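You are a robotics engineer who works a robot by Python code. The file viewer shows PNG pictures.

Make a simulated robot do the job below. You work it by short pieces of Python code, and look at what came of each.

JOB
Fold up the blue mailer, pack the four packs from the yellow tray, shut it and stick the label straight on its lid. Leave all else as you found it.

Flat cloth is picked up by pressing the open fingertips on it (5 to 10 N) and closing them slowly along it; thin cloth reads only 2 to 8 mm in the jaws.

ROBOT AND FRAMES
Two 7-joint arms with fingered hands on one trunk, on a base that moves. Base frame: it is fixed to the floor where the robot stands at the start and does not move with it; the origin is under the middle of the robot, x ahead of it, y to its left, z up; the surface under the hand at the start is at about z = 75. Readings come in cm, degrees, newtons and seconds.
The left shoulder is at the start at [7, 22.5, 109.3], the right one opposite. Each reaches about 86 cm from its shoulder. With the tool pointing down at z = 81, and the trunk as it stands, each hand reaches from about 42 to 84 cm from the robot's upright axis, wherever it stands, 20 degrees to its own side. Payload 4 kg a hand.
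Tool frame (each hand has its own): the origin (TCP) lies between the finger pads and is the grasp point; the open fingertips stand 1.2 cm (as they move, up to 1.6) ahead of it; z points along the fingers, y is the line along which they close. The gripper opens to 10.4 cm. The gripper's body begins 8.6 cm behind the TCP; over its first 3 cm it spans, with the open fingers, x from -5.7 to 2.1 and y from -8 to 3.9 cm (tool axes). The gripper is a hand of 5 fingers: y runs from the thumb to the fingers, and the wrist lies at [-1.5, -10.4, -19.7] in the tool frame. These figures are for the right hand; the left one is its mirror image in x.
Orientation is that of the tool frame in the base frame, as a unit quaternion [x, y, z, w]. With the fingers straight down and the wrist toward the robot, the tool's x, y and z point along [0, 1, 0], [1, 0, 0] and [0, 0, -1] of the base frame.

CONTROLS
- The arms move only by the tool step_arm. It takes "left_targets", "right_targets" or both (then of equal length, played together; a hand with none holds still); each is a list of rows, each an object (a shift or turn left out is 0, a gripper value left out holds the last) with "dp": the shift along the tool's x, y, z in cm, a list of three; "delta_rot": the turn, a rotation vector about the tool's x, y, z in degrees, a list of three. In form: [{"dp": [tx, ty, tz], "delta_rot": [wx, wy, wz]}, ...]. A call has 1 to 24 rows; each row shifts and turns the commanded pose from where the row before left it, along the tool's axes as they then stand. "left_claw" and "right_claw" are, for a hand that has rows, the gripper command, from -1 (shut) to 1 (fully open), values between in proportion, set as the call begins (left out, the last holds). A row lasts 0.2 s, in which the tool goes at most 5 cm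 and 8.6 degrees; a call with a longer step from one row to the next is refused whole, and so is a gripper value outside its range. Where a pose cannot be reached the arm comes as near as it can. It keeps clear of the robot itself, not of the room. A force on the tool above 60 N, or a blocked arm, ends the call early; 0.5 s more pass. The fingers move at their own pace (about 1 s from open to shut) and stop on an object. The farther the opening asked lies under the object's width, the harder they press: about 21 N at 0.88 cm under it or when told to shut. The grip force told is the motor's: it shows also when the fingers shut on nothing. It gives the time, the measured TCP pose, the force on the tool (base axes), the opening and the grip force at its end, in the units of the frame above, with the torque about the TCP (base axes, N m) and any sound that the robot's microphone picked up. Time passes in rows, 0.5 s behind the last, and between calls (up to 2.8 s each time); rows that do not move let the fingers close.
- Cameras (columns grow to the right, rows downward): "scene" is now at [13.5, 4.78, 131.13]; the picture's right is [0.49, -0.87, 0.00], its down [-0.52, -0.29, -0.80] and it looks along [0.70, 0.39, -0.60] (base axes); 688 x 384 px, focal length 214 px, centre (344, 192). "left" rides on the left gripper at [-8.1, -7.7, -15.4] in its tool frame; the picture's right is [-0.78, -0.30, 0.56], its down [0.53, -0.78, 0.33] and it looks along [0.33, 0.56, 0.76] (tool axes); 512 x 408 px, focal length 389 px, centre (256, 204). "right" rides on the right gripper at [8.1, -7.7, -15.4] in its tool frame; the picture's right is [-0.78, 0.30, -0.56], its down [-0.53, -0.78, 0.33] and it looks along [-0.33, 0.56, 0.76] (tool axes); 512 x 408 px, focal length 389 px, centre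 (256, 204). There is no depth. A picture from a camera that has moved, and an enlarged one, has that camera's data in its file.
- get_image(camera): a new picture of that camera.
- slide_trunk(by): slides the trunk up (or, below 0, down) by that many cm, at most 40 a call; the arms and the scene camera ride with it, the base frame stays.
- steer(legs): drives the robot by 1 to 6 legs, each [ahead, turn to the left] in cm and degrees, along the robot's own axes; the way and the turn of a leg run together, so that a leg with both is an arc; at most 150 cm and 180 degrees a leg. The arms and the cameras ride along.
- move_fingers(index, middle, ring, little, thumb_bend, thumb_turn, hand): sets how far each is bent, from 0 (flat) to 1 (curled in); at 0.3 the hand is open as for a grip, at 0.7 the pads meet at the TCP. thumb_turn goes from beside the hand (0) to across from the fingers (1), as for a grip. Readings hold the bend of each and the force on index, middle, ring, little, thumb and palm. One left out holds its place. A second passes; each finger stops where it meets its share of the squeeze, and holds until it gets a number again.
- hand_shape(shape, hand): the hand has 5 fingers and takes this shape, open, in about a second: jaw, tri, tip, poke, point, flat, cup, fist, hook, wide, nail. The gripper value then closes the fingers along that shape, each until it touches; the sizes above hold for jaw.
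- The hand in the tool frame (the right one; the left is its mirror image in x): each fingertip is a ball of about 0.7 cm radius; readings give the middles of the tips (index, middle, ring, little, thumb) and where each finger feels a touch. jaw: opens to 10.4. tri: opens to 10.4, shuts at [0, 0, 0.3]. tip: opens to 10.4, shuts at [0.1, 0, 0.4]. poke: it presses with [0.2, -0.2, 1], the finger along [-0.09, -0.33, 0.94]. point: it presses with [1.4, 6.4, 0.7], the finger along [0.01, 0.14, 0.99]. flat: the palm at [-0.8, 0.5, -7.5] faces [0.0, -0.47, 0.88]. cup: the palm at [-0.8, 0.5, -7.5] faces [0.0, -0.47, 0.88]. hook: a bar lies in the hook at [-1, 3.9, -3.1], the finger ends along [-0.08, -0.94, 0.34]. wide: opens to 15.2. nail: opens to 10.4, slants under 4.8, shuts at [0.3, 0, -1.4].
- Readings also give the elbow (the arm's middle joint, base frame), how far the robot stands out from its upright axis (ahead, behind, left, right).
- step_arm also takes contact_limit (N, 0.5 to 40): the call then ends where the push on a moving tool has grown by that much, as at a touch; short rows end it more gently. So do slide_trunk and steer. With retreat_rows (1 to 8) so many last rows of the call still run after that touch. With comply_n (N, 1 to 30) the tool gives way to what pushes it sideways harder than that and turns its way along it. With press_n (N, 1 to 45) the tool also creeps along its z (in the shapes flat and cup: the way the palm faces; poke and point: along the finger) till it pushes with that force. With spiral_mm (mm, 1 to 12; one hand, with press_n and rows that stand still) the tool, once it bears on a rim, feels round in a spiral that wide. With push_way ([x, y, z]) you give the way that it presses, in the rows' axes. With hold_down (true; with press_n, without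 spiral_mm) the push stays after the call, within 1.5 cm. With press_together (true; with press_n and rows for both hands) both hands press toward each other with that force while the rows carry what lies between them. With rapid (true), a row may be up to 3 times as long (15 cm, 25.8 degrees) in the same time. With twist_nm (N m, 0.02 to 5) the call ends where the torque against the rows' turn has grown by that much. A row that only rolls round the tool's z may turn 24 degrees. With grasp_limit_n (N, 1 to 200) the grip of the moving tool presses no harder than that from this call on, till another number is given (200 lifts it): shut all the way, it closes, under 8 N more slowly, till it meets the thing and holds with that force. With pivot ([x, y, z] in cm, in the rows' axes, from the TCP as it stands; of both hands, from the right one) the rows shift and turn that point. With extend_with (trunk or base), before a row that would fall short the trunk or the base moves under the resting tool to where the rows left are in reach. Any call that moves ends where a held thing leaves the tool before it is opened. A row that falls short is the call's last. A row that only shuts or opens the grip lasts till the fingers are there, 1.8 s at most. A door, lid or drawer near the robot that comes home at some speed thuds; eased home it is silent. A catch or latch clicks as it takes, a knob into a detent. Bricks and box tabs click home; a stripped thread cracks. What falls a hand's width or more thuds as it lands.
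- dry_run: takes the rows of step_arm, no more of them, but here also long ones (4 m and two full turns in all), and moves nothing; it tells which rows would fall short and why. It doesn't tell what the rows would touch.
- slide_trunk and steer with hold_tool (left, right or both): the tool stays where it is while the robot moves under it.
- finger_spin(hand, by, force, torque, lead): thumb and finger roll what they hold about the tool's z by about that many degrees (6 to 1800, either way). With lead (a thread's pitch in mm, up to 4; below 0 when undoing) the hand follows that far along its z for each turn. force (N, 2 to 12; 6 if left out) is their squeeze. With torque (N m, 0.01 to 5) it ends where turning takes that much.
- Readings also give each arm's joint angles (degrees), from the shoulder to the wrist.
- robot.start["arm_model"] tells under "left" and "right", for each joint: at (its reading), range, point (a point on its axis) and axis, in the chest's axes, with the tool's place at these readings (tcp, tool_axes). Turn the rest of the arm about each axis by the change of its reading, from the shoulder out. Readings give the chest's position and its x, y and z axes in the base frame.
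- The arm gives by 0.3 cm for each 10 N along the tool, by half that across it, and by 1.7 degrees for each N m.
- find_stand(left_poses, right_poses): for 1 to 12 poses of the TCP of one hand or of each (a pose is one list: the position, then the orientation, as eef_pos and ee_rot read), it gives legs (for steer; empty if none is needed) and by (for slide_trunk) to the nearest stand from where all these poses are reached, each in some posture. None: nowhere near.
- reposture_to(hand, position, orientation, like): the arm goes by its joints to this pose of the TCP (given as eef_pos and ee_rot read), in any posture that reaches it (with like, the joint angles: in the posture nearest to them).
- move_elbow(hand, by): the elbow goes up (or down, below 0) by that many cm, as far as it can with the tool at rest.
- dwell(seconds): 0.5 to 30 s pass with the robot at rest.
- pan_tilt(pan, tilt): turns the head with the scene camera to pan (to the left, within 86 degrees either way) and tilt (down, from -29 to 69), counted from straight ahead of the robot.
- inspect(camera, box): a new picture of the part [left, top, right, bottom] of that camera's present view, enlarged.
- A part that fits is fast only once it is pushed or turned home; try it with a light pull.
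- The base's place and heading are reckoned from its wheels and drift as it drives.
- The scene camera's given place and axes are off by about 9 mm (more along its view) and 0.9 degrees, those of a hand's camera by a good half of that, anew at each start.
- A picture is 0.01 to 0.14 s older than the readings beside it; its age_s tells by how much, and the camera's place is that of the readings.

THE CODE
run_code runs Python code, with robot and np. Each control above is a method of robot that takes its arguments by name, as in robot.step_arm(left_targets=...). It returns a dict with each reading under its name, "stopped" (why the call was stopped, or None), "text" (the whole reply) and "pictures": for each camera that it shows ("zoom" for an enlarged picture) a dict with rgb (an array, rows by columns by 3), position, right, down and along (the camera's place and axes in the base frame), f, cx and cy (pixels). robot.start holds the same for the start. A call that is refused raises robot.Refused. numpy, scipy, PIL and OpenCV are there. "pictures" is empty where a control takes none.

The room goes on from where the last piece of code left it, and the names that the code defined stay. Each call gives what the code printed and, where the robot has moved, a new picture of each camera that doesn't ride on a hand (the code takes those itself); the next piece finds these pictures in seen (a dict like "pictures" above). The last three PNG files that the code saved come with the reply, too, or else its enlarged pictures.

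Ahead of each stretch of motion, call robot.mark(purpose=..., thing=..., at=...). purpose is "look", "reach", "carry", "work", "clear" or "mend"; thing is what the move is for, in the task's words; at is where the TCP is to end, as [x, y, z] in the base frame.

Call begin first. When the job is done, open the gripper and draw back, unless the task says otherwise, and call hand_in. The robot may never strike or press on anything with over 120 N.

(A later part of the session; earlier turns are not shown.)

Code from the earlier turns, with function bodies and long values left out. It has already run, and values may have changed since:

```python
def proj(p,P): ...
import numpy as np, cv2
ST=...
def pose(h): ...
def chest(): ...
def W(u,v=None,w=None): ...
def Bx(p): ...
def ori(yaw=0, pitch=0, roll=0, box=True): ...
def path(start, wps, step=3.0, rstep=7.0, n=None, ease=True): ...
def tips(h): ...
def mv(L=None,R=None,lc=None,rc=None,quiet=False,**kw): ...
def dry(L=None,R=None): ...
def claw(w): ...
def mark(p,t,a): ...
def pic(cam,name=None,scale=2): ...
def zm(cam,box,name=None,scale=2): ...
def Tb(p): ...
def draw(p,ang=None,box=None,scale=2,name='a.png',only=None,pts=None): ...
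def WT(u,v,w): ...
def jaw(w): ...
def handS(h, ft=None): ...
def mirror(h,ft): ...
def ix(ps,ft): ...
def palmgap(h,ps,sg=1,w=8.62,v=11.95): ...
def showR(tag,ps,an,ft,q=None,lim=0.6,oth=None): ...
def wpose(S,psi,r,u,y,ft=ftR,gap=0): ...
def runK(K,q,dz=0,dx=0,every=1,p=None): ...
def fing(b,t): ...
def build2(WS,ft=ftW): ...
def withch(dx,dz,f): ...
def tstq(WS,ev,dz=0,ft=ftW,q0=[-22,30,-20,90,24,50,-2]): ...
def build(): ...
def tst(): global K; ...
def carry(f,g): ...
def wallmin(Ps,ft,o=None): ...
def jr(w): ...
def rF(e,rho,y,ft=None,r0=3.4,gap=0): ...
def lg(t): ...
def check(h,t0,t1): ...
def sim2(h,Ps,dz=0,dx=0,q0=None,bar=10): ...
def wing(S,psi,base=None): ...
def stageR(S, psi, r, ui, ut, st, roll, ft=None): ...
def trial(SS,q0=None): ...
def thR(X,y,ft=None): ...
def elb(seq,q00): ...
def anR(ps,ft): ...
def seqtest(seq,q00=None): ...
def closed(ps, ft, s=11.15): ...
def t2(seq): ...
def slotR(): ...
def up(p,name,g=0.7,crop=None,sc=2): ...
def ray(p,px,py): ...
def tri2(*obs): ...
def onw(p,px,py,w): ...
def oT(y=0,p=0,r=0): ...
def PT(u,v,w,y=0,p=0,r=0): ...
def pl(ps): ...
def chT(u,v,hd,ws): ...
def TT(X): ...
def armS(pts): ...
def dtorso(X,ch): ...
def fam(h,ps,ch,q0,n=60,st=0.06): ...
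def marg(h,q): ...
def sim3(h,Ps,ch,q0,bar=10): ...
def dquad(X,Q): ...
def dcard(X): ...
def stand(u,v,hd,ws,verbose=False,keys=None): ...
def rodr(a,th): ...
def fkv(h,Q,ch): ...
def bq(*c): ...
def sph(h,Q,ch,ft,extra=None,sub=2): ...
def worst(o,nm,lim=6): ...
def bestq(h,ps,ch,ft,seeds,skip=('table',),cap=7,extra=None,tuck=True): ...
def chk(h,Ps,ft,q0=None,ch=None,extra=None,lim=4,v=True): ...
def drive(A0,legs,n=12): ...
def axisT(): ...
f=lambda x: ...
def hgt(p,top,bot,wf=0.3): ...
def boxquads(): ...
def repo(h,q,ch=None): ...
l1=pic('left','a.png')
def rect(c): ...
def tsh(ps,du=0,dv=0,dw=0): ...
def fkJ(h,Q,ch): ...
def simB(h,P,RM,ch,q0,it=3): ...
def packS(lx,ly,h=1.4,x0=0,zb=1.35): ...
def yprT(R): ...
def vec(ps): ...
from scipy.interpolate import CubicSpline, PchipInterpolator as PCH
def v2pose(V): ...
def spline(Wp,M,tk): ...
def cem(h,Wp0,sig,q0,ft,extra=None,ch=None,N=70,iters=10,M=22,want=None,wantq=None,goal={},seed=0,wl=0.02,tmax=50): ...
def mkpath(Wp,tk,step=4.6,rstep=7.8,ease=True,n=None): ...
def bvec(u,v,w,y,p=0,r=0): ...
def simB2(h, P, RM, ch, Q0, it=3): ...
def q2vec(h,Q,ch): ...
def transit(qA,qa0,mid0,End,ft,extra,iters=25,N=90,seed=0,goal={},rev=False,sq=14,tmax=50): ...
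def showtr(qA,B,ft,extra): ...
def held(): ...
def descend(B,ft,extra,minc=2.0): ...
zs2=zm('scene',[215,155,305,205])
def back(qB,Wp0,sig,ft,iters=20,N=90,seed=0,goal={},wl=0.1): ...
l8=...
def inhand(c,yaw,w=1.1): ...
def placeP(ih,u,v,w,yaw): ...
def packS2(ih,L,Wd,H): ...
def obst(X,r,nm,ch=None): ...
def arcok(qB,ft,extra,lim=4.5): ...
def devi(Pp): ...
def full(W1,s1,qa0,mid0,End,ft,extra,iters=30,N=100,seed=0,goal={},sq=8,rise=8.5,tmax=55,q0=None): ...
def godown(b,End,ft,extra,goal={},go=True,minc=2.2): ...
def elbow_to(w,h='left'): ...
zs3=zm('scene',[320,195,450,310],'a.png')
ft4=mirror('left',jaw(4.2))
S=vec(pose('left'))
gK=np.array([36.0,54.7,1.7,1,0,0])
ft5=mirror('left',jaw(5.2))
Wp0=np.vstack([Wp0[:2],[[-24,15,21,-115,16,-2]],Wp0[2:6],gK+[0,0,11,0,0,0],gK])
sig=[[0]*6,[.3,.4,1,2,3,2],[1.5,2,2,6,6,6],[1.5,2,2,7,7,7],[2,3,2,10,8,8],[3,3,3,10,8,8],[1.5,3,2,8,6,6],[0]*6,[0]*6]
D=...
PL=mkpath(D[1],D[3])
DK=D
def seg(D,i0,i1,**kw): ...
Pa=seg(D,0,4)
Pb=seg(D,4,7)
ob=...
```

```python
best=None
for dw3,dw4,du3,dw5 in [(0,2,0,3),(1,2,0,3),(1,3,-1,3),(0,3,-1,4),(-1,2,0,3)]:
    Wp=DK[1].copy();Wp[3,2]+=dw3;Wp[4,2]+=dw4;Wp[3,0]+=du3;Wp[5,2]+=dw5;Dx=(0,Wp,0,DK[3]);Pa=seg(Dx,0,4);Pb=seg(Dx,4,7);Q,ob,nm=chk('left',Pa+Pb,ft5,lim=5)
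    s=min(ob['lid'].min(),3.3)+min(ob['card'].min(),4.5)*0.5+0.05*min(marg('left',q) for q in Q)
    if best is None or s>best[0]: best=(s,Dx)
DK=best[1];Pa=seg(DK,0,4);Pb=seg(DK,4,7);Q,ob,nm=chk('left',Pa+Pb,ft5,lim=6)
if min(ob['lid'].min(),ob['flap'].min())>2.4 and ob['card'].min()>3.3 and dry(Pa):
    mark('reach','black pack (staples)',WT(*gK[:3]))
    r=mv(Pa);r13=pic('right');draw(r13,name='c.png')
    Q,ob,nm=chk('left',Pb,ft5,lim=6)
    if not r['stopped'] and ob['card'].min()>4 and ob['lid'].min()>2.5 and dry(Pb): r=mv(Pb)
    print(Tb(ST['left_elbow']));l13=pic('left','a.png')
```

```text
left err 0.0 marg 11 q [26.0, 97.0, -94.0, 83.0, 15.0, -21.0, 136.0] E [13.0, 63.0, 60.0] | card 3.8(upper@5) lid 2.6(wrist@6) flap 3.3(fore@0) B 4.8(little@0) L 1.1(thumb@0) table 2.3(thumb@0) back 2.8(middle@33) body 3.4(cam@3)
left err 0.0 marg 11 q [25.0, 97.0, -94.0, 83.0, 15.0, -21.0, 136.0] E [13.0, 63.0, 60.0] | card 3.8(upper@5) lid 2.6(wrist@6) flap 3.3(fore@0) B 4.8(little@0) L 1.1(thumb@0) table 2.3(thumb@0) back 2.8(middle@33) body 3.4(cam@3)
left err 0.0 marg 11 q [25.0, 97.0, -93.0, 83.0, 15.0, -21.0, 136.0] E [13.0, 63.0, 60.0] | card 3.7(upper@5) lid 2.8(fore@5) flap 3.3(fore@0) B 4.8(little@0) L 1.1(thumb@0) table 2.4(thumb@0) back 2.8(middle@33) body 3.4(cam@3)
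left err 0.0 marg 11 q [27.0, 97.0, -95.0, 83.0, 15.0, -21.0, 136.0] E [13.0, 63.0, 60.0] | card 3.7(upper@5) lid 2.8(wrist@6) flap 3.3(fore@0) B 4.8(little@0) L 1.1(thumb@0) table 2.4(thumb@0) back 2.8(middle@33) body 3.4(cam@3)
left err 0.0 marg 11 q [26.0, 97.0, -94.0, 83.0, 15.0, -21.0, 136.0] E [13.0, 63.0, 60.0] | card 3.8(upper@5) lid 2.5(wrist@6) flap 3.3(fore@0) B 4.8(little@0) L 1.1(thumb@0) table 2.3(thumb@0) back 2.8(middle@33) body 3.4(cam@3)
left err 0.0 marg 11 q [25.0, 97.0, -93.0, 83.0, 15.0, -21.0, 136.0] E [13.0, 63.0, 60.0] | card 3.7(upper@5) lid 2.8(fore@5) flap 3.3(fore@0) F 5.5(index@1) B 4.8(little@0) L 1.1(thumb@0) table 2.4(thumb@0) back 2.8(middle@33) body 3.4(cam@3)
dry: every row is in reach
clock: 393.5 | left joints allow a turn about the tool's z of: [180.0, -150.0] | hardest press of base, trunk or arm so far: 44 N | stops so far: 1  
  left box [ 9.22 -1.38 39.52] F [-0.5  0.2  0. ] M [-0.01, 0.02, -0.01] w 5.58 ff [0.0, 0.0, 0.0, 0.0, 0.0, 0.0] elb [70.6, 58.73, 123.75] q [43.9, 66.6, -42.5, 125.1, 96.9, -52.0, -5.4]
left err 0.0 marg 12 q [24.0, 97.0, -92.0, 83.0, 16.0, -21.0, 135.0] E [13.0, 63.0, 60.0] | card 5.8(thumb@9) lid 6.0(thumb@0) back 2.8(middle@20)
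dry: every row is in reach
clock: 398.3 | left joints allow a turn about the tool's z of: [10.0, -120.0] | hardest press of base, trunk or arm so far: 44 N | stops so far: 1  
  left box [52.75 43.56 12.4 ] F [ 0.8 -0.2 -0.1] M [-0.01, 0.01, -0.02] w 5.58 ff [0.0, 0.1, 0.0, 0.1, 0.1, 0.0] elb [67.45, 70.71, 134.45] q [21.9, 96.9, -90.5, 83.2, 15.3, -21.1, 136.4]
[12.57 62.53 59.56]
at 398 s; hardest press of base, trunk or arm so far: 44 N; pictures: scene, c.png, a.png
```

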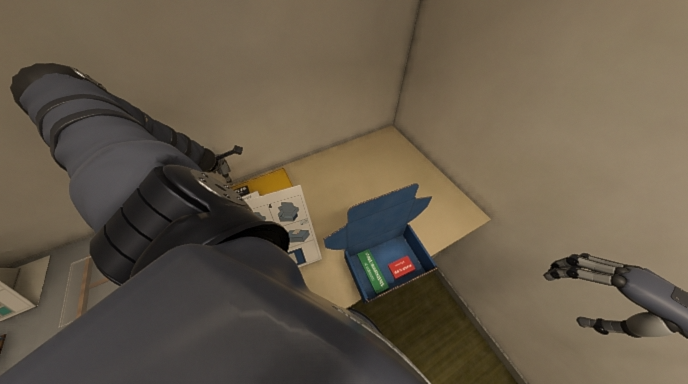

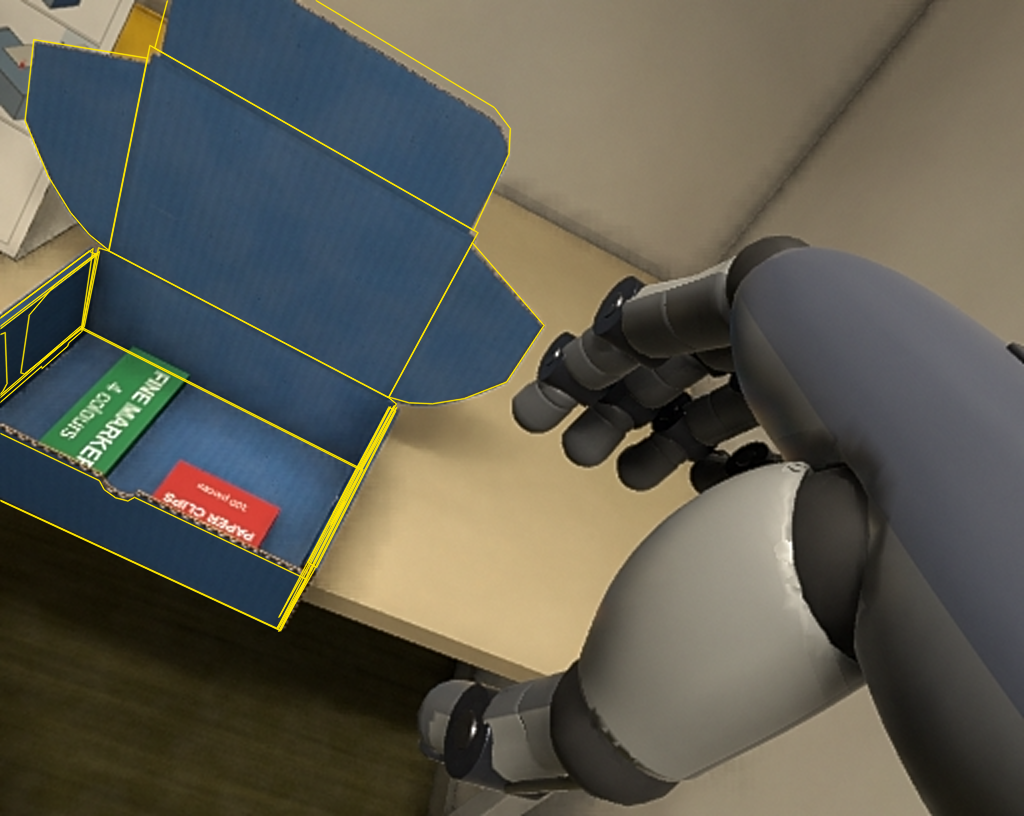

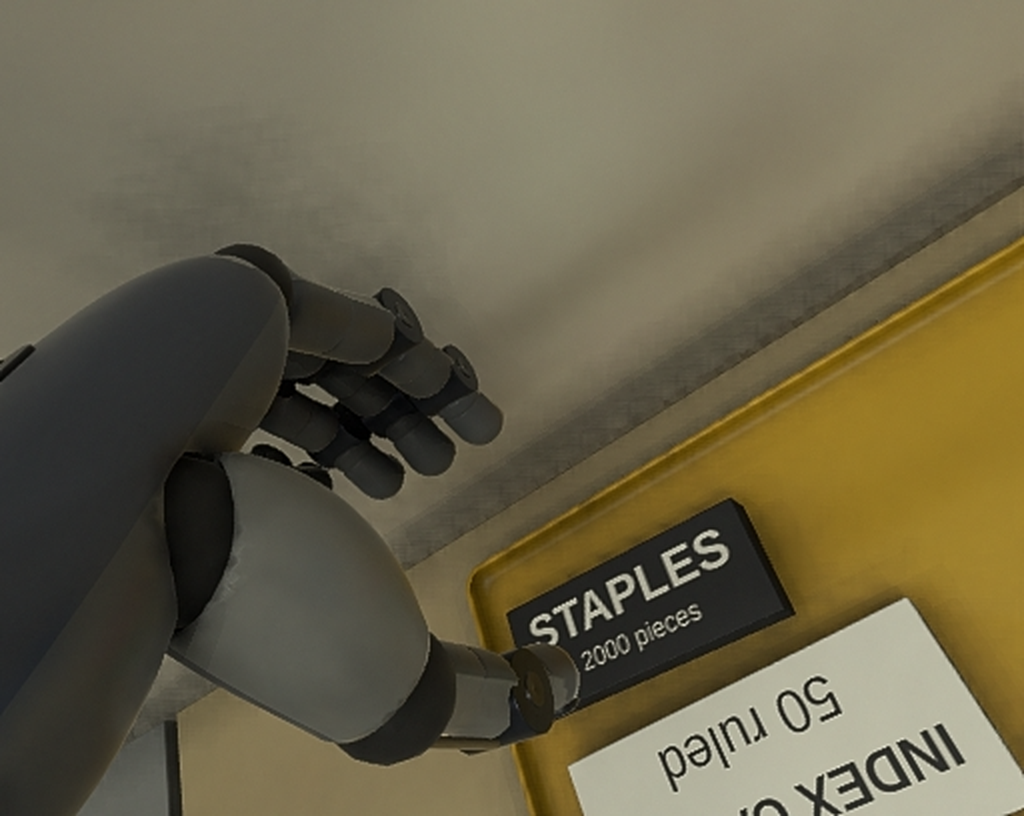

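```python
zk=zm('left',[230,225,460,408]);up(zk,'a.png',g=0.5)
```

```text
at 398 s; hardest press of base, trunk or arm so far: 44 N; pictures: a.png
```

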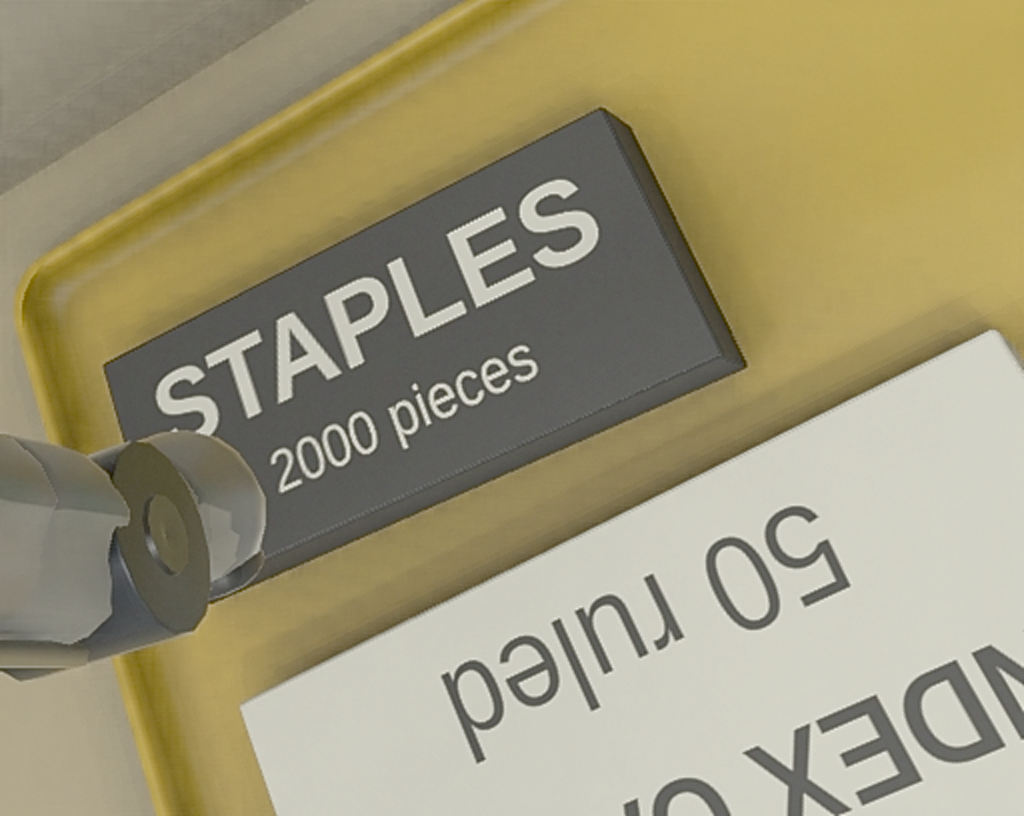

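```python
print(hgt(zk,(717,354),(746,367),0.45),hgt(zk,(601,107),(632,128),0.45))
for w in (1.7,1.9,2.1): print(w,'black',[onw(zk,*x,w)[:2].round(2).tolist() for x in [(104,366),(601,107),(717,354),(270,555)]],'white',[onw(zk,*x,w)[:2].round(2).tolist() for x in [(241,707),(993,329)]])
print('black bottom',[onw(zk,*x,0.45)[:2].round(2).tolist() for x in [(746,367),(215,599)]])
print('rim top',[onw(zk,*x,1.3)[:2].round(2).tolist() for x in [(40,262),(250,130),(450,8)]],'floor edge',[onw(zk,*x,0.45)[:2].round(2).tolist() for x in [(70,305),(300,160),(520,25)]])
print('wFR',Tb(tri2((zk,993,329),(l8,549,777))[0]).round(2),'wFL',Tb(tri2((zk,241,707),(l1,261,794))[0]).round(2),'bFR',Tb(tri2((zk,601,107),(zs2,490,465))[0]).round(2))
print('table far edge',[onw(l13,*x,0.2)[:2].round(1).tolist() for x in [(420,568),(700,395),(1020,188)]])
```

```text
(array([34. , 50.9]), np.float64(1.55), np.float64(0.8)) (array([38. , 50.7]), np.float64(1.45), np.float64(1.4))
1.7 black [[38.34, 60.63], [38.11, 50.75], [34.01, 50.91], [34.21, 58.74]] white [[32.34, 60.08], [32.76, 47.48]]
1.9 black [[38.26, 60.52], [38.03, 50.72], [33.96, 50.88], [34.16, 58.65]] white [[32.31, 59.97], [32.73, 47.47]]
2.1 black [[38.18, 60.41], [37.96, 50.68], [33.92, 50.84], [34.12, 58.55]] white [[32.27, 59.86], [32.69, 47.46]]
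black bottom [[33.95, 50.86], [34.26, 60.61]]
rim top [[40.91, 61.52], [41.05, 56.58], [41.12, 52.33]] floor edge [[40.23, 61.65], [40.45, 56.23], [40.59, 51.56]]
wFR [32.78 47.43  1.4 ] wFL [32.35 60.05  1.76] bFR [38.13 50.82  1.68]
table far edge [[42.9, 65.1], [43.0, 50.2], [43.4, 37.3]]
at 398 s; hardest press of base, trunk or arm so far: 44 N; pictures: none, as the robot has not moved
```

```python
gKp=PT(36.3,55.9,1.7,-1.4,0,0);ft46=mirror('left',jaw(4.6))
PL=path(pose('left'),[tsh(gKp,0,0,6),tsh(gKp,0,0,1.8)],n=6)
Q,ob,nm=chk('left',PL+[gKp],ft46,lim=9)
if ob['card'].min()>3.5 and dry(PL):
    r=mv(PL,lc=claw(4.6));l14=pic('left')
    tp=TT(tips('left'));print(Tb(ST['left_eef_pos']),tp.round(2))
    zk2=zm('left',[150,180,410,388]);
    from PIL import Image,ImageDraw
    im=Image.fromarray((255*(zk2['rgb']/255.)**0.55).astype('uint8')).resize((1024,816),Image.BICUBIC);d=ImageDraw.Draw(im)
    for t in np.array(tips('left'))[[0,1,2,4]]:
        c=proj(zk2,t)*2;rr=2*zk2['f']*0.72/((t-zk2['position'])@zk2['along']);d.ellipse([c[0]-rr,c[1]-rr,c[0]+rr,c[1]+rr],outline='red')
    im.save('a.png')
```

```text
left err 0.0 marg 6 q [18.0, 78.0, -95.0, 60.0, -11.0, -16.0, 166.0] E [13.0, 59.0, 50.0] | card 6.5(fore@6) table 0.3(middle@6) back 2.6(middle@6)
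dry: every row is in reach
clock: 399.9 | left joints allow a turn about the tool's z of: [0.0, 0.0] | hardest press of base, trunk or arm so far: 44 N | stops so far: 1  
  left box [53.1  45.22  3.11] F [ 0.5 -0.1 -0.3] M [0.0, 0.02, -0.01] w 4.59 ff [0.1, 0.0, 0.1, 0.1, 0.0, 0.0] elb [68.13, 68.38, 126.26] q [17.5, 81.3, -95.2, 64.3, -13.0, -16.9, 167.0]
[36.27 56.23  3.11] [[39.14 55.59  2.63]
 [39.27 57.2   2.69]
 [39.37 58.8   3.07]
 [39.66 60.45  4.24]
 [33.25 56.23  2.7 ]]
at 400 s; hardest press of base, trunk or arm so far: 44 N; pictures: scene, a.png
```

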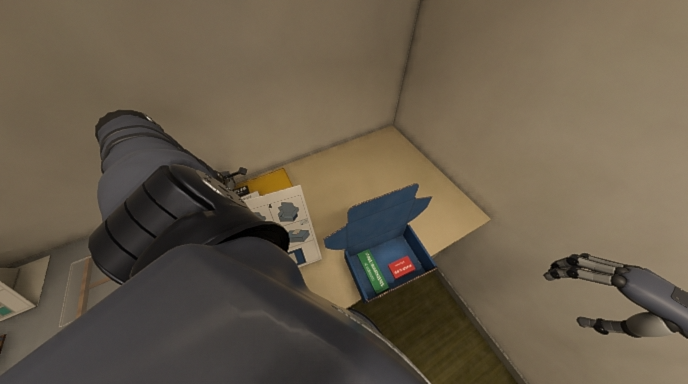

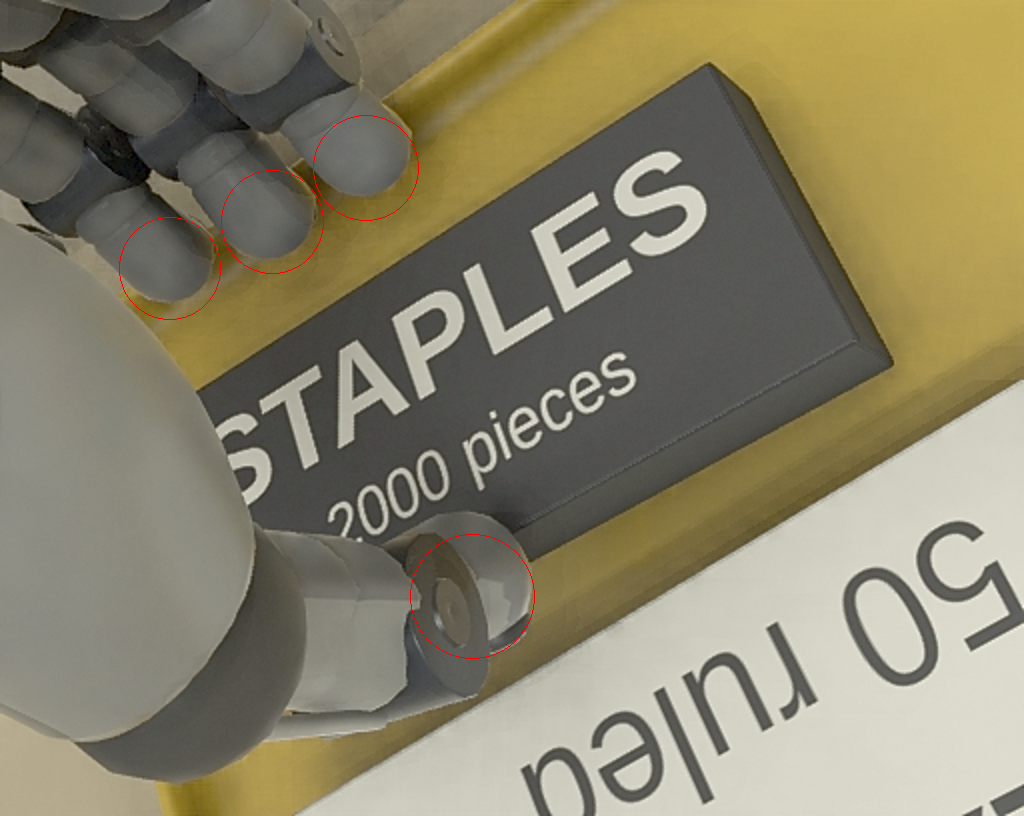

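```python
def camfix(p):
    q=dict(p);q['position']=np.array(p['position'])+pose('left')[1].apply([0,-0.2,0]);return q
z=camfix(zk2)
bn=np.array([onw(z,*x,1.95)[:2] for x in [(853,341),(540,520)]]);bf=np.array([onw(z,*x,1.95)[:2] for x in [(710,62),(200,390)]]);wf=np.array([onw(z,*x,1.7)[:2] for x in [(1020,381),(300,812)]]);bb=np.array([onw(z,*x,0.48)[:2] for x in [(893,364),(535,559)]])
print(bn.round(2),bb.round(2),bf.round(2),wf.round(2))
lin=lambda a,v:a[0,0]+(a[1,0]-a[0,0])*(v-a[0,1])/(a[1,1]-a[0,1])
v0=56.0;un,uw,uf=lin(bn,v0),lin(wf,v0),lin(bf,v0);print(un,uw,uf)
tp=TT(tips('left'));tc=Tb(ST['left_eef_pos']);ut=un-0.76;u0=ut+(tc[0]-tp[4,0]);print('TCP u',u0,'index',u0+tp[0,0]-tc[0])
if abs(u0-tc[0])<0.6:
    R_=pose('left')[1];g=(np.array(WT(u0,v0,1.2)),R_)
    r=mv([(g[0]+[0,0,1.65],R_),(g[0]+[0,0,1.2],R_),(g[0]+[0,0,0.6],R_),g],contact_limit=3)
    print(Tb(ST['left_eef_pos']),TT(tips('left')).round(2))
    p=pose('left');w0=Tb(p[0])[2]
    if w0<1.95:
        g=(p[0]+[0,0,0.03],p[1]);r=mv([g,g,g],lc=claw(2.6),grasp_limit_n=12)
        print(Tb(ST['left_eef_pos']),TT(tips('left')).round(2))
l15=pic('left','a.png')
```

```text
[[33.66 51.08]
 [33.71 55.42]] [[33.7  51.06]
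 [33.83 56.34]] [[37.7  50.91]
 [37.91 59.64]] [[32.46 49.79]
 [32.13 60.05]]
33.711914326700054 32.26027565254343 37.82388167840622
TCP u 35.96494383761575 index 38.83597063270365
clock: 401.6 | left_touch: [[-0.98, 3.12, 1.14], -, -, -, -] | left joints allow a turn about the tool's z of: [0.0, -90.0] | hardest press of base, trunk or arm so far: 44 N | stops so far: 1 | stopped in row 4 (left hand): the force on the tool changed by as much as was asked; the commanded pose now lies on the row's line, as far along as the tool got | STOP: stopped in row 4 (left hand): the force on the tool changed by as much as was asked; the commanded pose now lies on the row's line, as far along as the tool got
  left box [52.91 44.88  1.71] F [-0.2 -0.3  1. ] M [0.02, -0.02, 0.01] w 4.6 ff [0.5, 0.0, 0.0, 0.1, 0.2, 0.0] elb [67.95, 67.97, 124.74] q [12.5, 78.7, -89.2, 61.7, -12.2, -16.9, 165.0]
[36.05 55.9   1.71] [[38.92 55.26  1.24]
 [39.06 56.87  1.3 ]
 [39.16 58.47  1.68]
 [39.45 60.12  2.85]
 [33.04 55.9   1.3 ]]
clock: 402.7 | left_mean force: [-0.03, 0.2, 0.48] | left_touch: [[-0.53, 2.0, 0.39], [1.08, 1.85, 0.4], [2.74, 1.74, -0.01], -, [-0.15, -2.26, 0.3]] | right_mean force: [-0.26, -0.34, 0.04] | left joints allow a turn about the tool's z of: [0.0, -90.0] | hardest press of base, trunk or arm so far: 44 N | stops so far: 1  
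  left box [52.9  44.87  1.7 ] F [-0.4  0.5  0.5] M [0.04, -0.02, 0.0] w 3.67 ff [6.0, 3.2, 2.1, 0.0, 11.2, 0.0] elb [67.95, 67.97, 124.74] q [12.5, 78.7, -89.3, 61.7, -12.1, -16.9, 164.9]
[36.04 55.89  1.7 ] [[38.4  55.22  1.29]
 [38.47 56.93  1.33]
 [38.34 58.64  1.67]
 [38.36 60.1   2.89]
 [33.25 55.88  1.39]]
at 403 s; hardest press of base, trunk or arm so far: 44 N; pictures: scene, a.png
```

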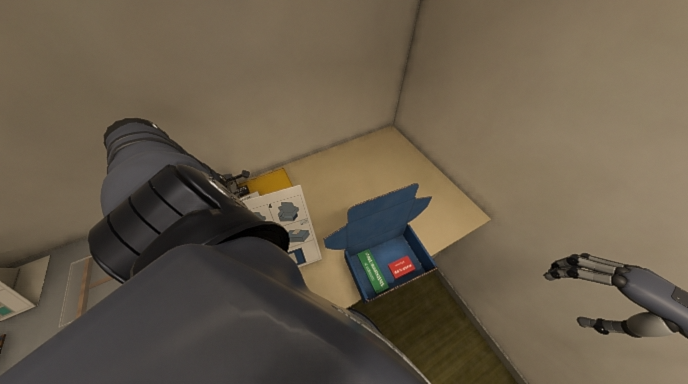

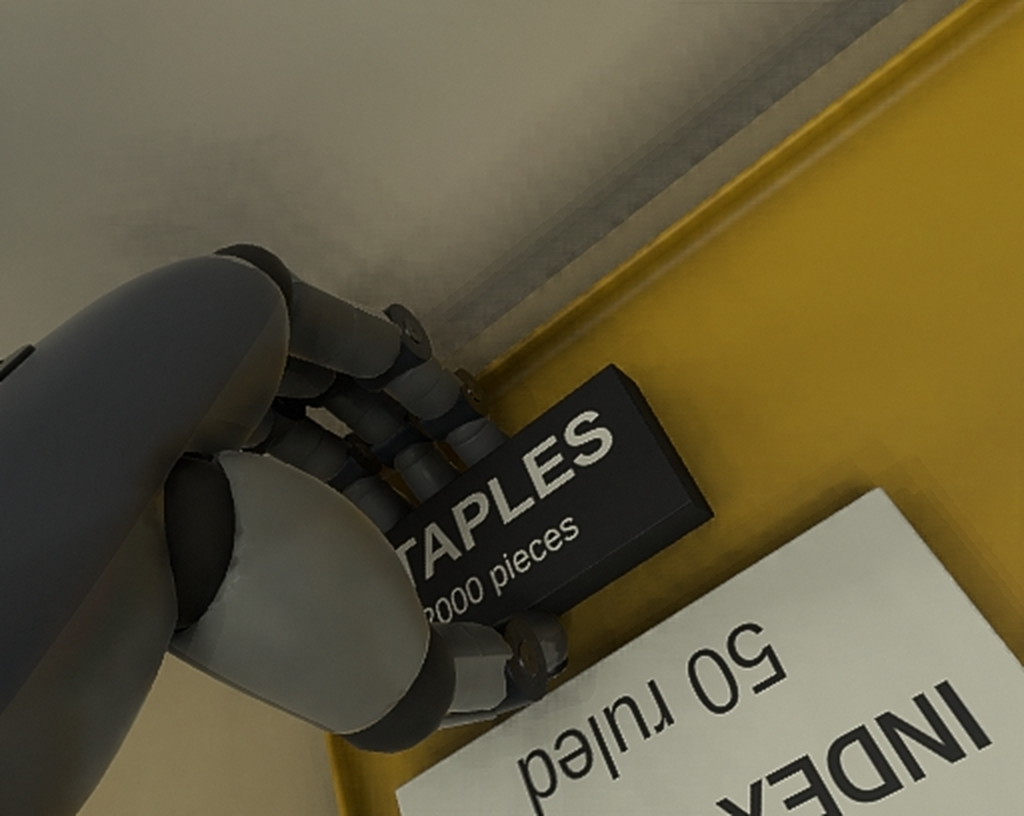

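```python
z=camfix(l15);bp=np.array([onw(z,*x,1.95)[:2] for x in [(611,364),(691,502),(395,523)]]);print(bp.round(2))
d=bp[2]-bp[0];yk=np.degrees(np.arctan2(d[1],d[0]));e=d/np.linalg.norm(d);ck=(bp[0]+bp[1])/2+e*4.9;print(yk,ck)
print('red in box',[Bx(WT(*onw(zs3,*x,1.8)))[:2].round(1).tolist() for x in [(709,466),(836,408),(889,493),(759,557)]])
ihK=inhand(ck,yk,1.23);pkK=packS2(ihK,9.8,4.05,1.5);ftk=mirror('left',jaw(3.7))
pK=placeP(ihK,-2.3,-3.2,1.23+1.45,0);EK=vec(pK);print(EK,Bx(pK[0]))
S=vec(pose('left'));Wr=DK[1][::-1].copy();Wr[0]=S;Wr[1]=S+[-0.5,0,9,0,0,0];Wr[-1]=EK;Wr[-2]=EK+[-1,1,9,-4,9,3];Wr[-3]=[-25,12,22,-117,20,-6];Wr[-4]=[-22,7,33,-131,18,-14]
sig=[[0]*6,[.3,1,1,2,2,2],[2,3,2,10,8,8],[3,4,3,12,10,10],[2,3,2,12,10,10],[2,2,2,9,8,8],[1.5,2,2,7,7,7],[.3,.5,1,3,4,3],[0]*6]
D=cem('left',Wr,sig,np.array(ST['left_joint angles'],float),ftk,pkK,iters=34,N=70,M=40,goal={'lid':3.5,'flap':3.0,'card':4.6,'L':1.0,'B':1.0,'F':0.9,'back':2.5},wl=0.06,tmax=50);print(round(D[0],1),D[1].round(0).astype(int).tolist())
DK2=D;Pa=seg(D,0,4);Pb=seg(D,4,8);print(len(Pa),len(Pb));Q,ob,nm=chk('left',Pa+Pb,ftk,extra=pkK,lim=6);print(ob['flap'].min(1).round(1)[-12:],ob['lid'].min(1).round(1)[-20:])
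```

```text
[[38.01 50.96]
 [33.95 50.85]
 [37.81 58.1 ]]
91.59819780844849 [35.84 55.8 ]
red in box [[-0.3, -0.4], [-0.3, -8.3], [-5.2, -8.3], [-5.3, -0.4]]
[-22.85  12.31   3.15 -97.93   0.15  -0.33] [-2.22 -3.4   3.15]
12.4 [[36, 56, 2, -2, 0, 0], [36, 56, 11, 0, 0, 2], [32, 43, 18, -6, 5, 5], [9, 17, 30, -68, -4, -2], [-9, 9, 41, -115, -5, -6], [-20, 10, 34, -139, 24, 0], [-25, 18, 22, -129, 39, 11], [-24, 14, 13, -104, 10, 4], [-23, 12, 3, -98, 0, 0]]
22 18
left err 0.0 marg 11 q [-6.0, 11.0, -33.0, 100.0, 3.0, -52.0, 5.0] E [-14.0, 53.0, 25.0] | card 4.8(upper@30) lid 2.3(wrist@30) flap 2.6(fore@39) F 1.0(pack@39) B 5.6(pack@39) R 3.1(middle@39) table 1.7(middle@39) back 3.1(middle@0) body 3.9(cam@32)
[9.1 8.5 6.9 4.  4.9 5.9 6.6 6.9 6.3 4.4 3.1 2.6] [7.6 7.5 7.3 7.  6.  4.6 3.8 4.  5.8 2.6 2.3 4.6 5.2 5.4 5.4 5.4 5.6 4.8 4.2 3.8]
at 403 s; hardest press of base, trunk or arm so far: 44 N; pictures: none, as the robot has not moved
```

```python
sig2=np.array(sig)*0.6
D=cem('left',DK2[1],sig2,np.array(ST['left_joint angles'],float),ftk,pkK,iters=30,N=60,M=52,goal={'lid':3.6,'flap':3.0,'card':4.4,'L':1.0,'B':1.0,'F':0.9,'back':2.5},wl=0.1,tmax=50,seed=3);print(round(D[0],1),D[1].round(0).astype(int).tolist())
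DK2=D;Pa=seg(D,0,4);Pb=seg(D,4,8);print(len(Pa),len(Pb));Q,ob,nm=chk('left',Pa+Pb,ftk,extra=pkK,lim=6)
def gate(ob,l=2.4,c=3.4): return min(ob['lid'].min(),ob['flap'].min())>l and ob['card'].min()>c and min(ob[k].min() for k in 'FBLR')>0.5
if gate(ob) and dry(Pa):
    mark('carry','black pack (staples)',pK[0])
    r=mv(Pa);l16=pic('left','a.png')
    Q,ob,nm=chk('left',Pb,ftk,extra=pkK,lim=6)
    if held() and not r['stopped'] and gate(ob,2.2) and dry(Pb): r=mv(Pb)
    l17=pic('left');draw(l17,name='b.png',only=['F','B']);r17=pic('right');draw(r17,name='c.png')
```

```text
19.0 [[36, 56, 2, -2, 0, 0], [36, 56, 11, 1, 1, 5], [30, 45, 17, -7, 2, 4], [9, 22, 30, -71, -4, -1], [-11, 11, 38, -114, 0, -1], [-18, 11, 36, -138, 28, -8], [-25, 19, 23, -129, 42, 6], [-23, 14, 12, -107, 10, 8], [-23, 12, 3, -98, 0, 0]]
21 18
left err 0.0 marg 12 q [-6.0, 11.0, -33.0, 100.0, 3.0, -52.0, 5.0] E [-13.0, 53.0, 25.0] | card 5.6(upper@29) lid 1.2(wrist@29) flap 2.6(fore@38) F 1.0(pack@38) B 5.6(pack@38) R 3.1(middle@38) table 1.7(middle@38) back 3.2(middle@0) body 4.7(cam@32)
at 403 s; hardest press of base, trunk or arm so far: 44 N; pictures: none, as the robot has not moved
```

```python
def sph(h,Q,ch,ft,extra=None,sub=2):
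    tcp,Rt,pts=fkv(h,Q,ch);hp,hr,hn=handS(h,ft);hn=np.array(hn);keep=np.zeros(len(hr),bool);keep[::sub]=True;keep|=(hn=='wrist')|(hp[:,2]>0.1)|(hr>2)
    hp=hp[keep];hr=hr[keep];hn=list(hn[keep])
    if extra is not None: hp=np.vstack([hp,extra[0]]);hr=np.r_[hr,extra[1]];hn+=['pack']*len(extra[1])
    H=np.einsum('nij,kj->nki',Rt,hp)+tcp[:,None];t=np.linspace(0,1,8)[None,:,None];S,E,Wr=pts[:,1:2],pts[:,3:4],pts[:,5:6]
    X=np.concatenate([H,S+(E-S)*t,E+(Wr-E)*t],1);r=np.r_[hr,np.full(8,6.0),np.linspace(5.8,4.6,8)]
    return X,r,np.array(hn+['upper']*8+['fore']*8)
hp,hr,hn=handS('left',ftk);print(np.c_[hp,hr][np.array(hn)=='wrist'].round(1))
W0=DK2[1].copy();W0[5]=[-20,9,35,-135,22,-6];W0[4]=[-9,10,40,-112,0,-4];W0[6]=[-25,16,22,-125,32,6]
D=cem('left',W0,np.array(sig)*0.7,np.array(ST['left_joint angles'],float),ftk,pkK,iters=30,N=60,M=46,goal={'lid':3.3,'flap':2.9,'card':4.3,'L':1.0,'B':1.0,'F':0.9,'back':2.5},wl=0.07,tmax=52,seed=4);print(round(D[0],1),D[1].round(0).astype(int).tolist())
DK2=D;Pa=seg(D,0,4);Pb=seg(D,4,8);print(len(Pa),len(Pb));Q,ob,nm=chk('left',Pa+Pb,ftk,extra=pkK,lim=6)
```

```text
[[  1.5  -7.  -14.9   3.4]
 [  1.5  -8.7 -17.3   3.6]
 [  1.5 -10.4 -19.7   3.9]]
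14.4 [[36, 56, 2, -2, 0, 0], [36, 57, 10, 1, 3, 5], [31, 49, 16, -6, -3, 9], [15, 24, 29, -53, -9, -2], [-9, 14, 41, -118, 0, -6], [-18, 10, 35, -142, 27, -8], [-26, 15, 22, -122, 31, 10], [-23, 14, 12, -106, 10, 4], [-23, 12, 3, -98, 0, 0]]
22 17
left err 0.0 marg 11 q [-6.0, 11.0, -33.0, 100.0, 3.0, -52.0, 5.0] E [-13.0, 53.0, 25.0] | card 3.3(upper@30) lid 2.7(fore@30) flap 2.6(fore@38) F 1.0(pack@38) B 5.6(pack@38) R 3.1(middle@38) table 1.7(middle@38) back 3.2(middle@0) body 4.0(cam@32)
at 403 s; hardest press of base, trunk or arm so far: 44 N; pictures: none, as the robot has not moved
```

```python
if gate(ob,2.4,3.0) and dry(Pa):
    mark('carry','black pack (staples)',pK[0])
    r=mv(Pa);l16=pic('left','a.png')
    Q,ob,nm=chk('left',Pb,ftk,extra=pkK,lim=6)
    if held() and not r['stopped'] and gate(ob,2.2,2.8) and dry(Pb): r=mv(Pb)
    l17=pic('left');draw(l17,name='b.png',only=['F','B']);r17=pic('right');draw(r17,name='c.png')
```

```text
dry: every row is in reach
clock: 407.6 | left_touch: [[-0.76, 1.89, 0.36], [1.01, 1.89, 0.3], [2.74, 1.77, 0.05], -, [0.0, -2.31, 0.29]] | left joints allow a turn about the tool's z of: [190.0, -150.0] | hardest press of base, trunk or arm so far: 44 N | stops so far: 1  
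  left box [11.93 -0.48 40.76] F [-0.1  0.5 -0.3] M [-0.05, 0.03, -0.02] w 3.51 ff [5.8, 3.6, 1.9, 0.0, 11.5, 0.0] elb [70.63, 55.31, 124.1] q [54.0, 61.5, -42.4, 125.9, 86.2, -73.9, 8.4]
left err 0.0 marg 10 q [-6.0, 11.0, -33.0, 100.0, 3.0, -52.0, 5.0] E [-14.0, 53.0, 25.0] | card 3.1(upper@8) lid 2.7(fore@8) flap 2.6(fore@16) F 1.0(pack@16) B 5.6(pack@16) R 3.1(middle@16) table 1.7(middle@16) body 3.8(cam@10)
dry: every row is in reach
clock: 411.5 | left_touch: [[-0.6, 1.95, 0.36], [1.03, 1.88, 0.25], [2.68, 1.8, 0.0], -, [-0.01, -2.3, 0.33]] | left joints allow a turn about the tool's z of: [220.0, -30.0] | hardest press of base, trunk or arm so far: 44 N | stops so far: 1  
  left box [-2.12 -3.34  3.16] F [ 1.2  0.5 -0.6] M [0.0, 0.02, 0.05] w 3.55 ff [6.1, 3.5, 1.8, 0.0, 11.3, 0.1] elb [43.52, 58.39, 100.16] q [-4.6, 12.3, -35.5, 99.8, 2.6, -52.1, 8.2]
at 411 s; hardest press of base, trunk or arm so far: 44 N; pictures: scene, a.png, b.png, c.png
```

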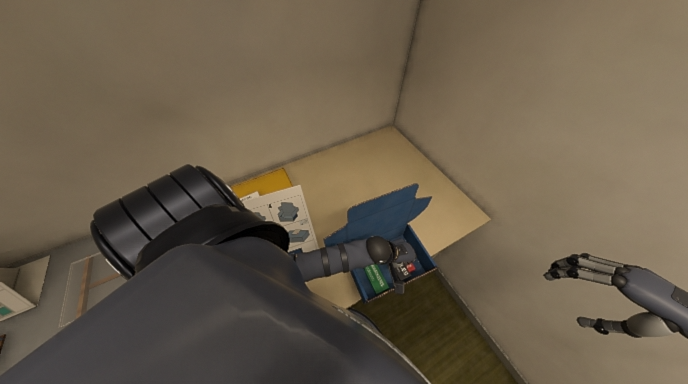

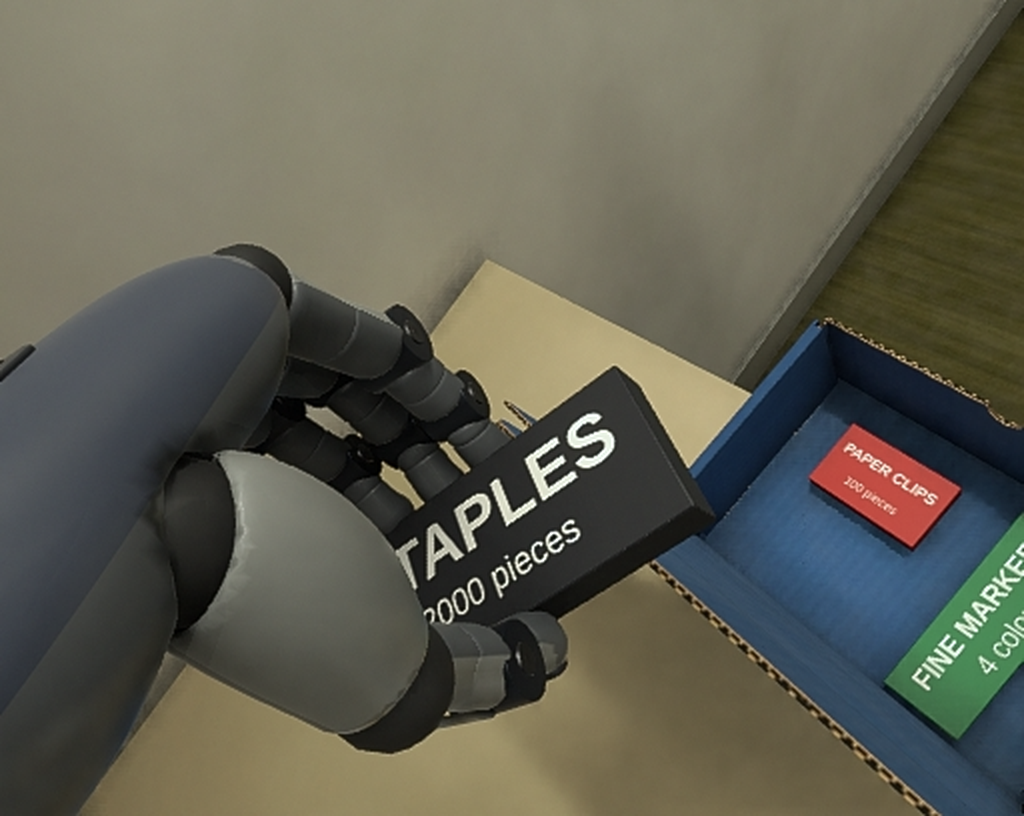

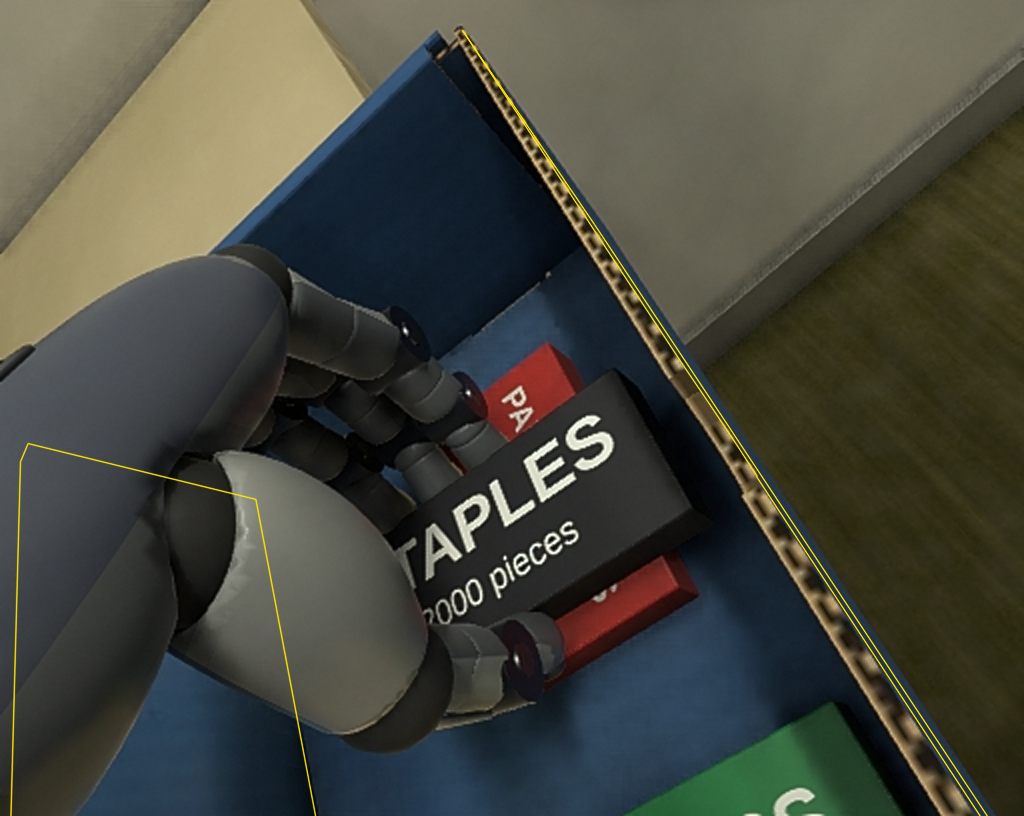

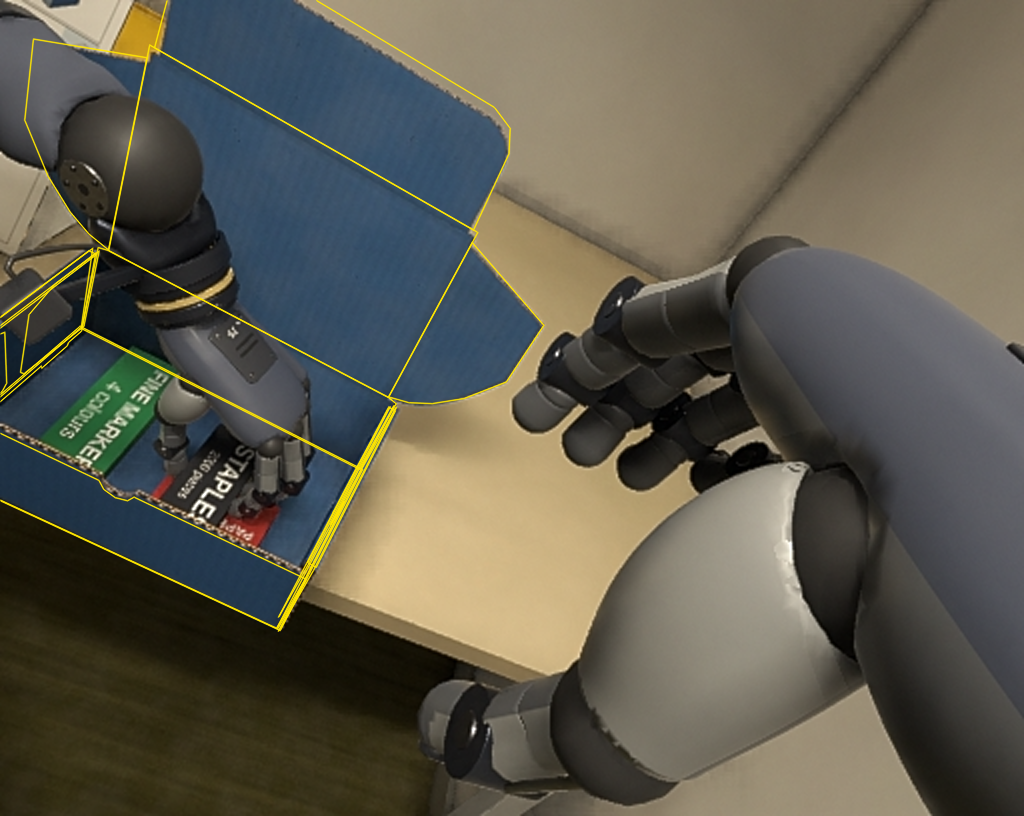

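```python
mark('clear','black pack (staples)',pose('left')[0])
g=pose('left');r=mv([g,g],lc=claw(5.4))
gW=np.array([31.4,53.3,1.6,1.8,0,0]);ft10=mirror('left',jaw(10.2));ft54=mirror('left',jaw(5.4))
S=vec(pose('left'));W0=DK2[1][::-1].copy();W0[0]=S;W0[-1]=gW;W0[-2]=gW+[0.3,0,9,0,0,0];W0[-3]=[29,43,18,-8,-3,6]
sg=np.array(sig)[::-1]*0.7;sg[-2]=0
D=cem('left',W0,sg,np.array(ST['left_joint angles'],float),mirror('left',jaw(7)),None,iters=30,N=60,M=46,goal={'lid':3.3,'flap':2.7,'card':4.3,'L':1.0,'B':1.0,'F':0.9,'back':2.5},wl=0.07,tmax=48,seed=4);print(round(D[0],1),D[1].round(0).astype(int).tolist())
DW=D;Pa=seg(D,0,4);Pb=seg(D,4,7);Pc=seg(D,7,8);print(len(Pa),len(Pb));Q,ob,nm=chk('left',Pa,ft54,lim=6);Q2,ob2,nm=chk('left',Pb+Pc,ft10,q0=Q[-1],lim=6);print(ob2['card'].min(1).round(1))
l18=pic('left','a.png')
```

```text
clock: 412.8 | left_mean force: [0.22, 0.08, 0.07] | right_mean force: [-0.04, -0.2, 0.02] | left joints allow a turn about the tool's z of: [220.0, -30.0] | hardest press of base, trunk or arm so far: 44 N | stops so far: 1  
  left box [-2.22 -3.34  3.2 ] F [0.  0.2 0. ] M [0.02, -0.02, -0.01] w 5.35 ff [0.0, 0.0, 0.0, 0.0, 0.0, 0.1] elb [43.66, 58.59, 100.23] q [-4.6, 12.4, -35.5, 100.0, 2.5, -52.1, 8.2]
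12.8 [[-23, 12, 3, -98, 0, 0], [-23, 14, 11, -106, 8, 8], [-25, 13, 19, -118, 30, 14], [-18, 11, 35, -142, 17, -7], [-8, 13, 39, -112, -1, -4], [13, 22, 31, -62, -6, -7], [28, 43, 16, 0, -2, 1], [32, 53, 11, 2, 0, 0], [31, 53, 2, 2, 0, 0]]
17 20
left err 0.0 marg 12 q [57.0, 60.0, -49.0, 126.0, 77.0, -73.0, 17.0] E [14.0, 46.0, 49.0] | card 2.8(upper@7) lid 3.0(fore@7) flap 2.7(fore@0) F 4.6(index@0) R 3.5(middle@0) table 3.7(thumb@0) body 4.4(cam@5)
left err 0.0 marg 15 q [22.0, 81.0, -98.0, 75.0, -0.0, -28.0, 157.0] E [13.0, 59.0, 51.0] | card 3.8(fore@23) table 0.5(middle@23) back 5.7(middle@19)
[17.7 18.5 17.6 14.8 12.   9.5  7.6  6.4  5.7  5.6  6.1  7.1  8.2  9.5  9.8  9.   8.1  7.7  7.3  6.8  6.3  5.3  4.6  3.8]
at 413 s; hardest press of base, trunk or arm so far: 44 N; pictures: scene, a.png
```

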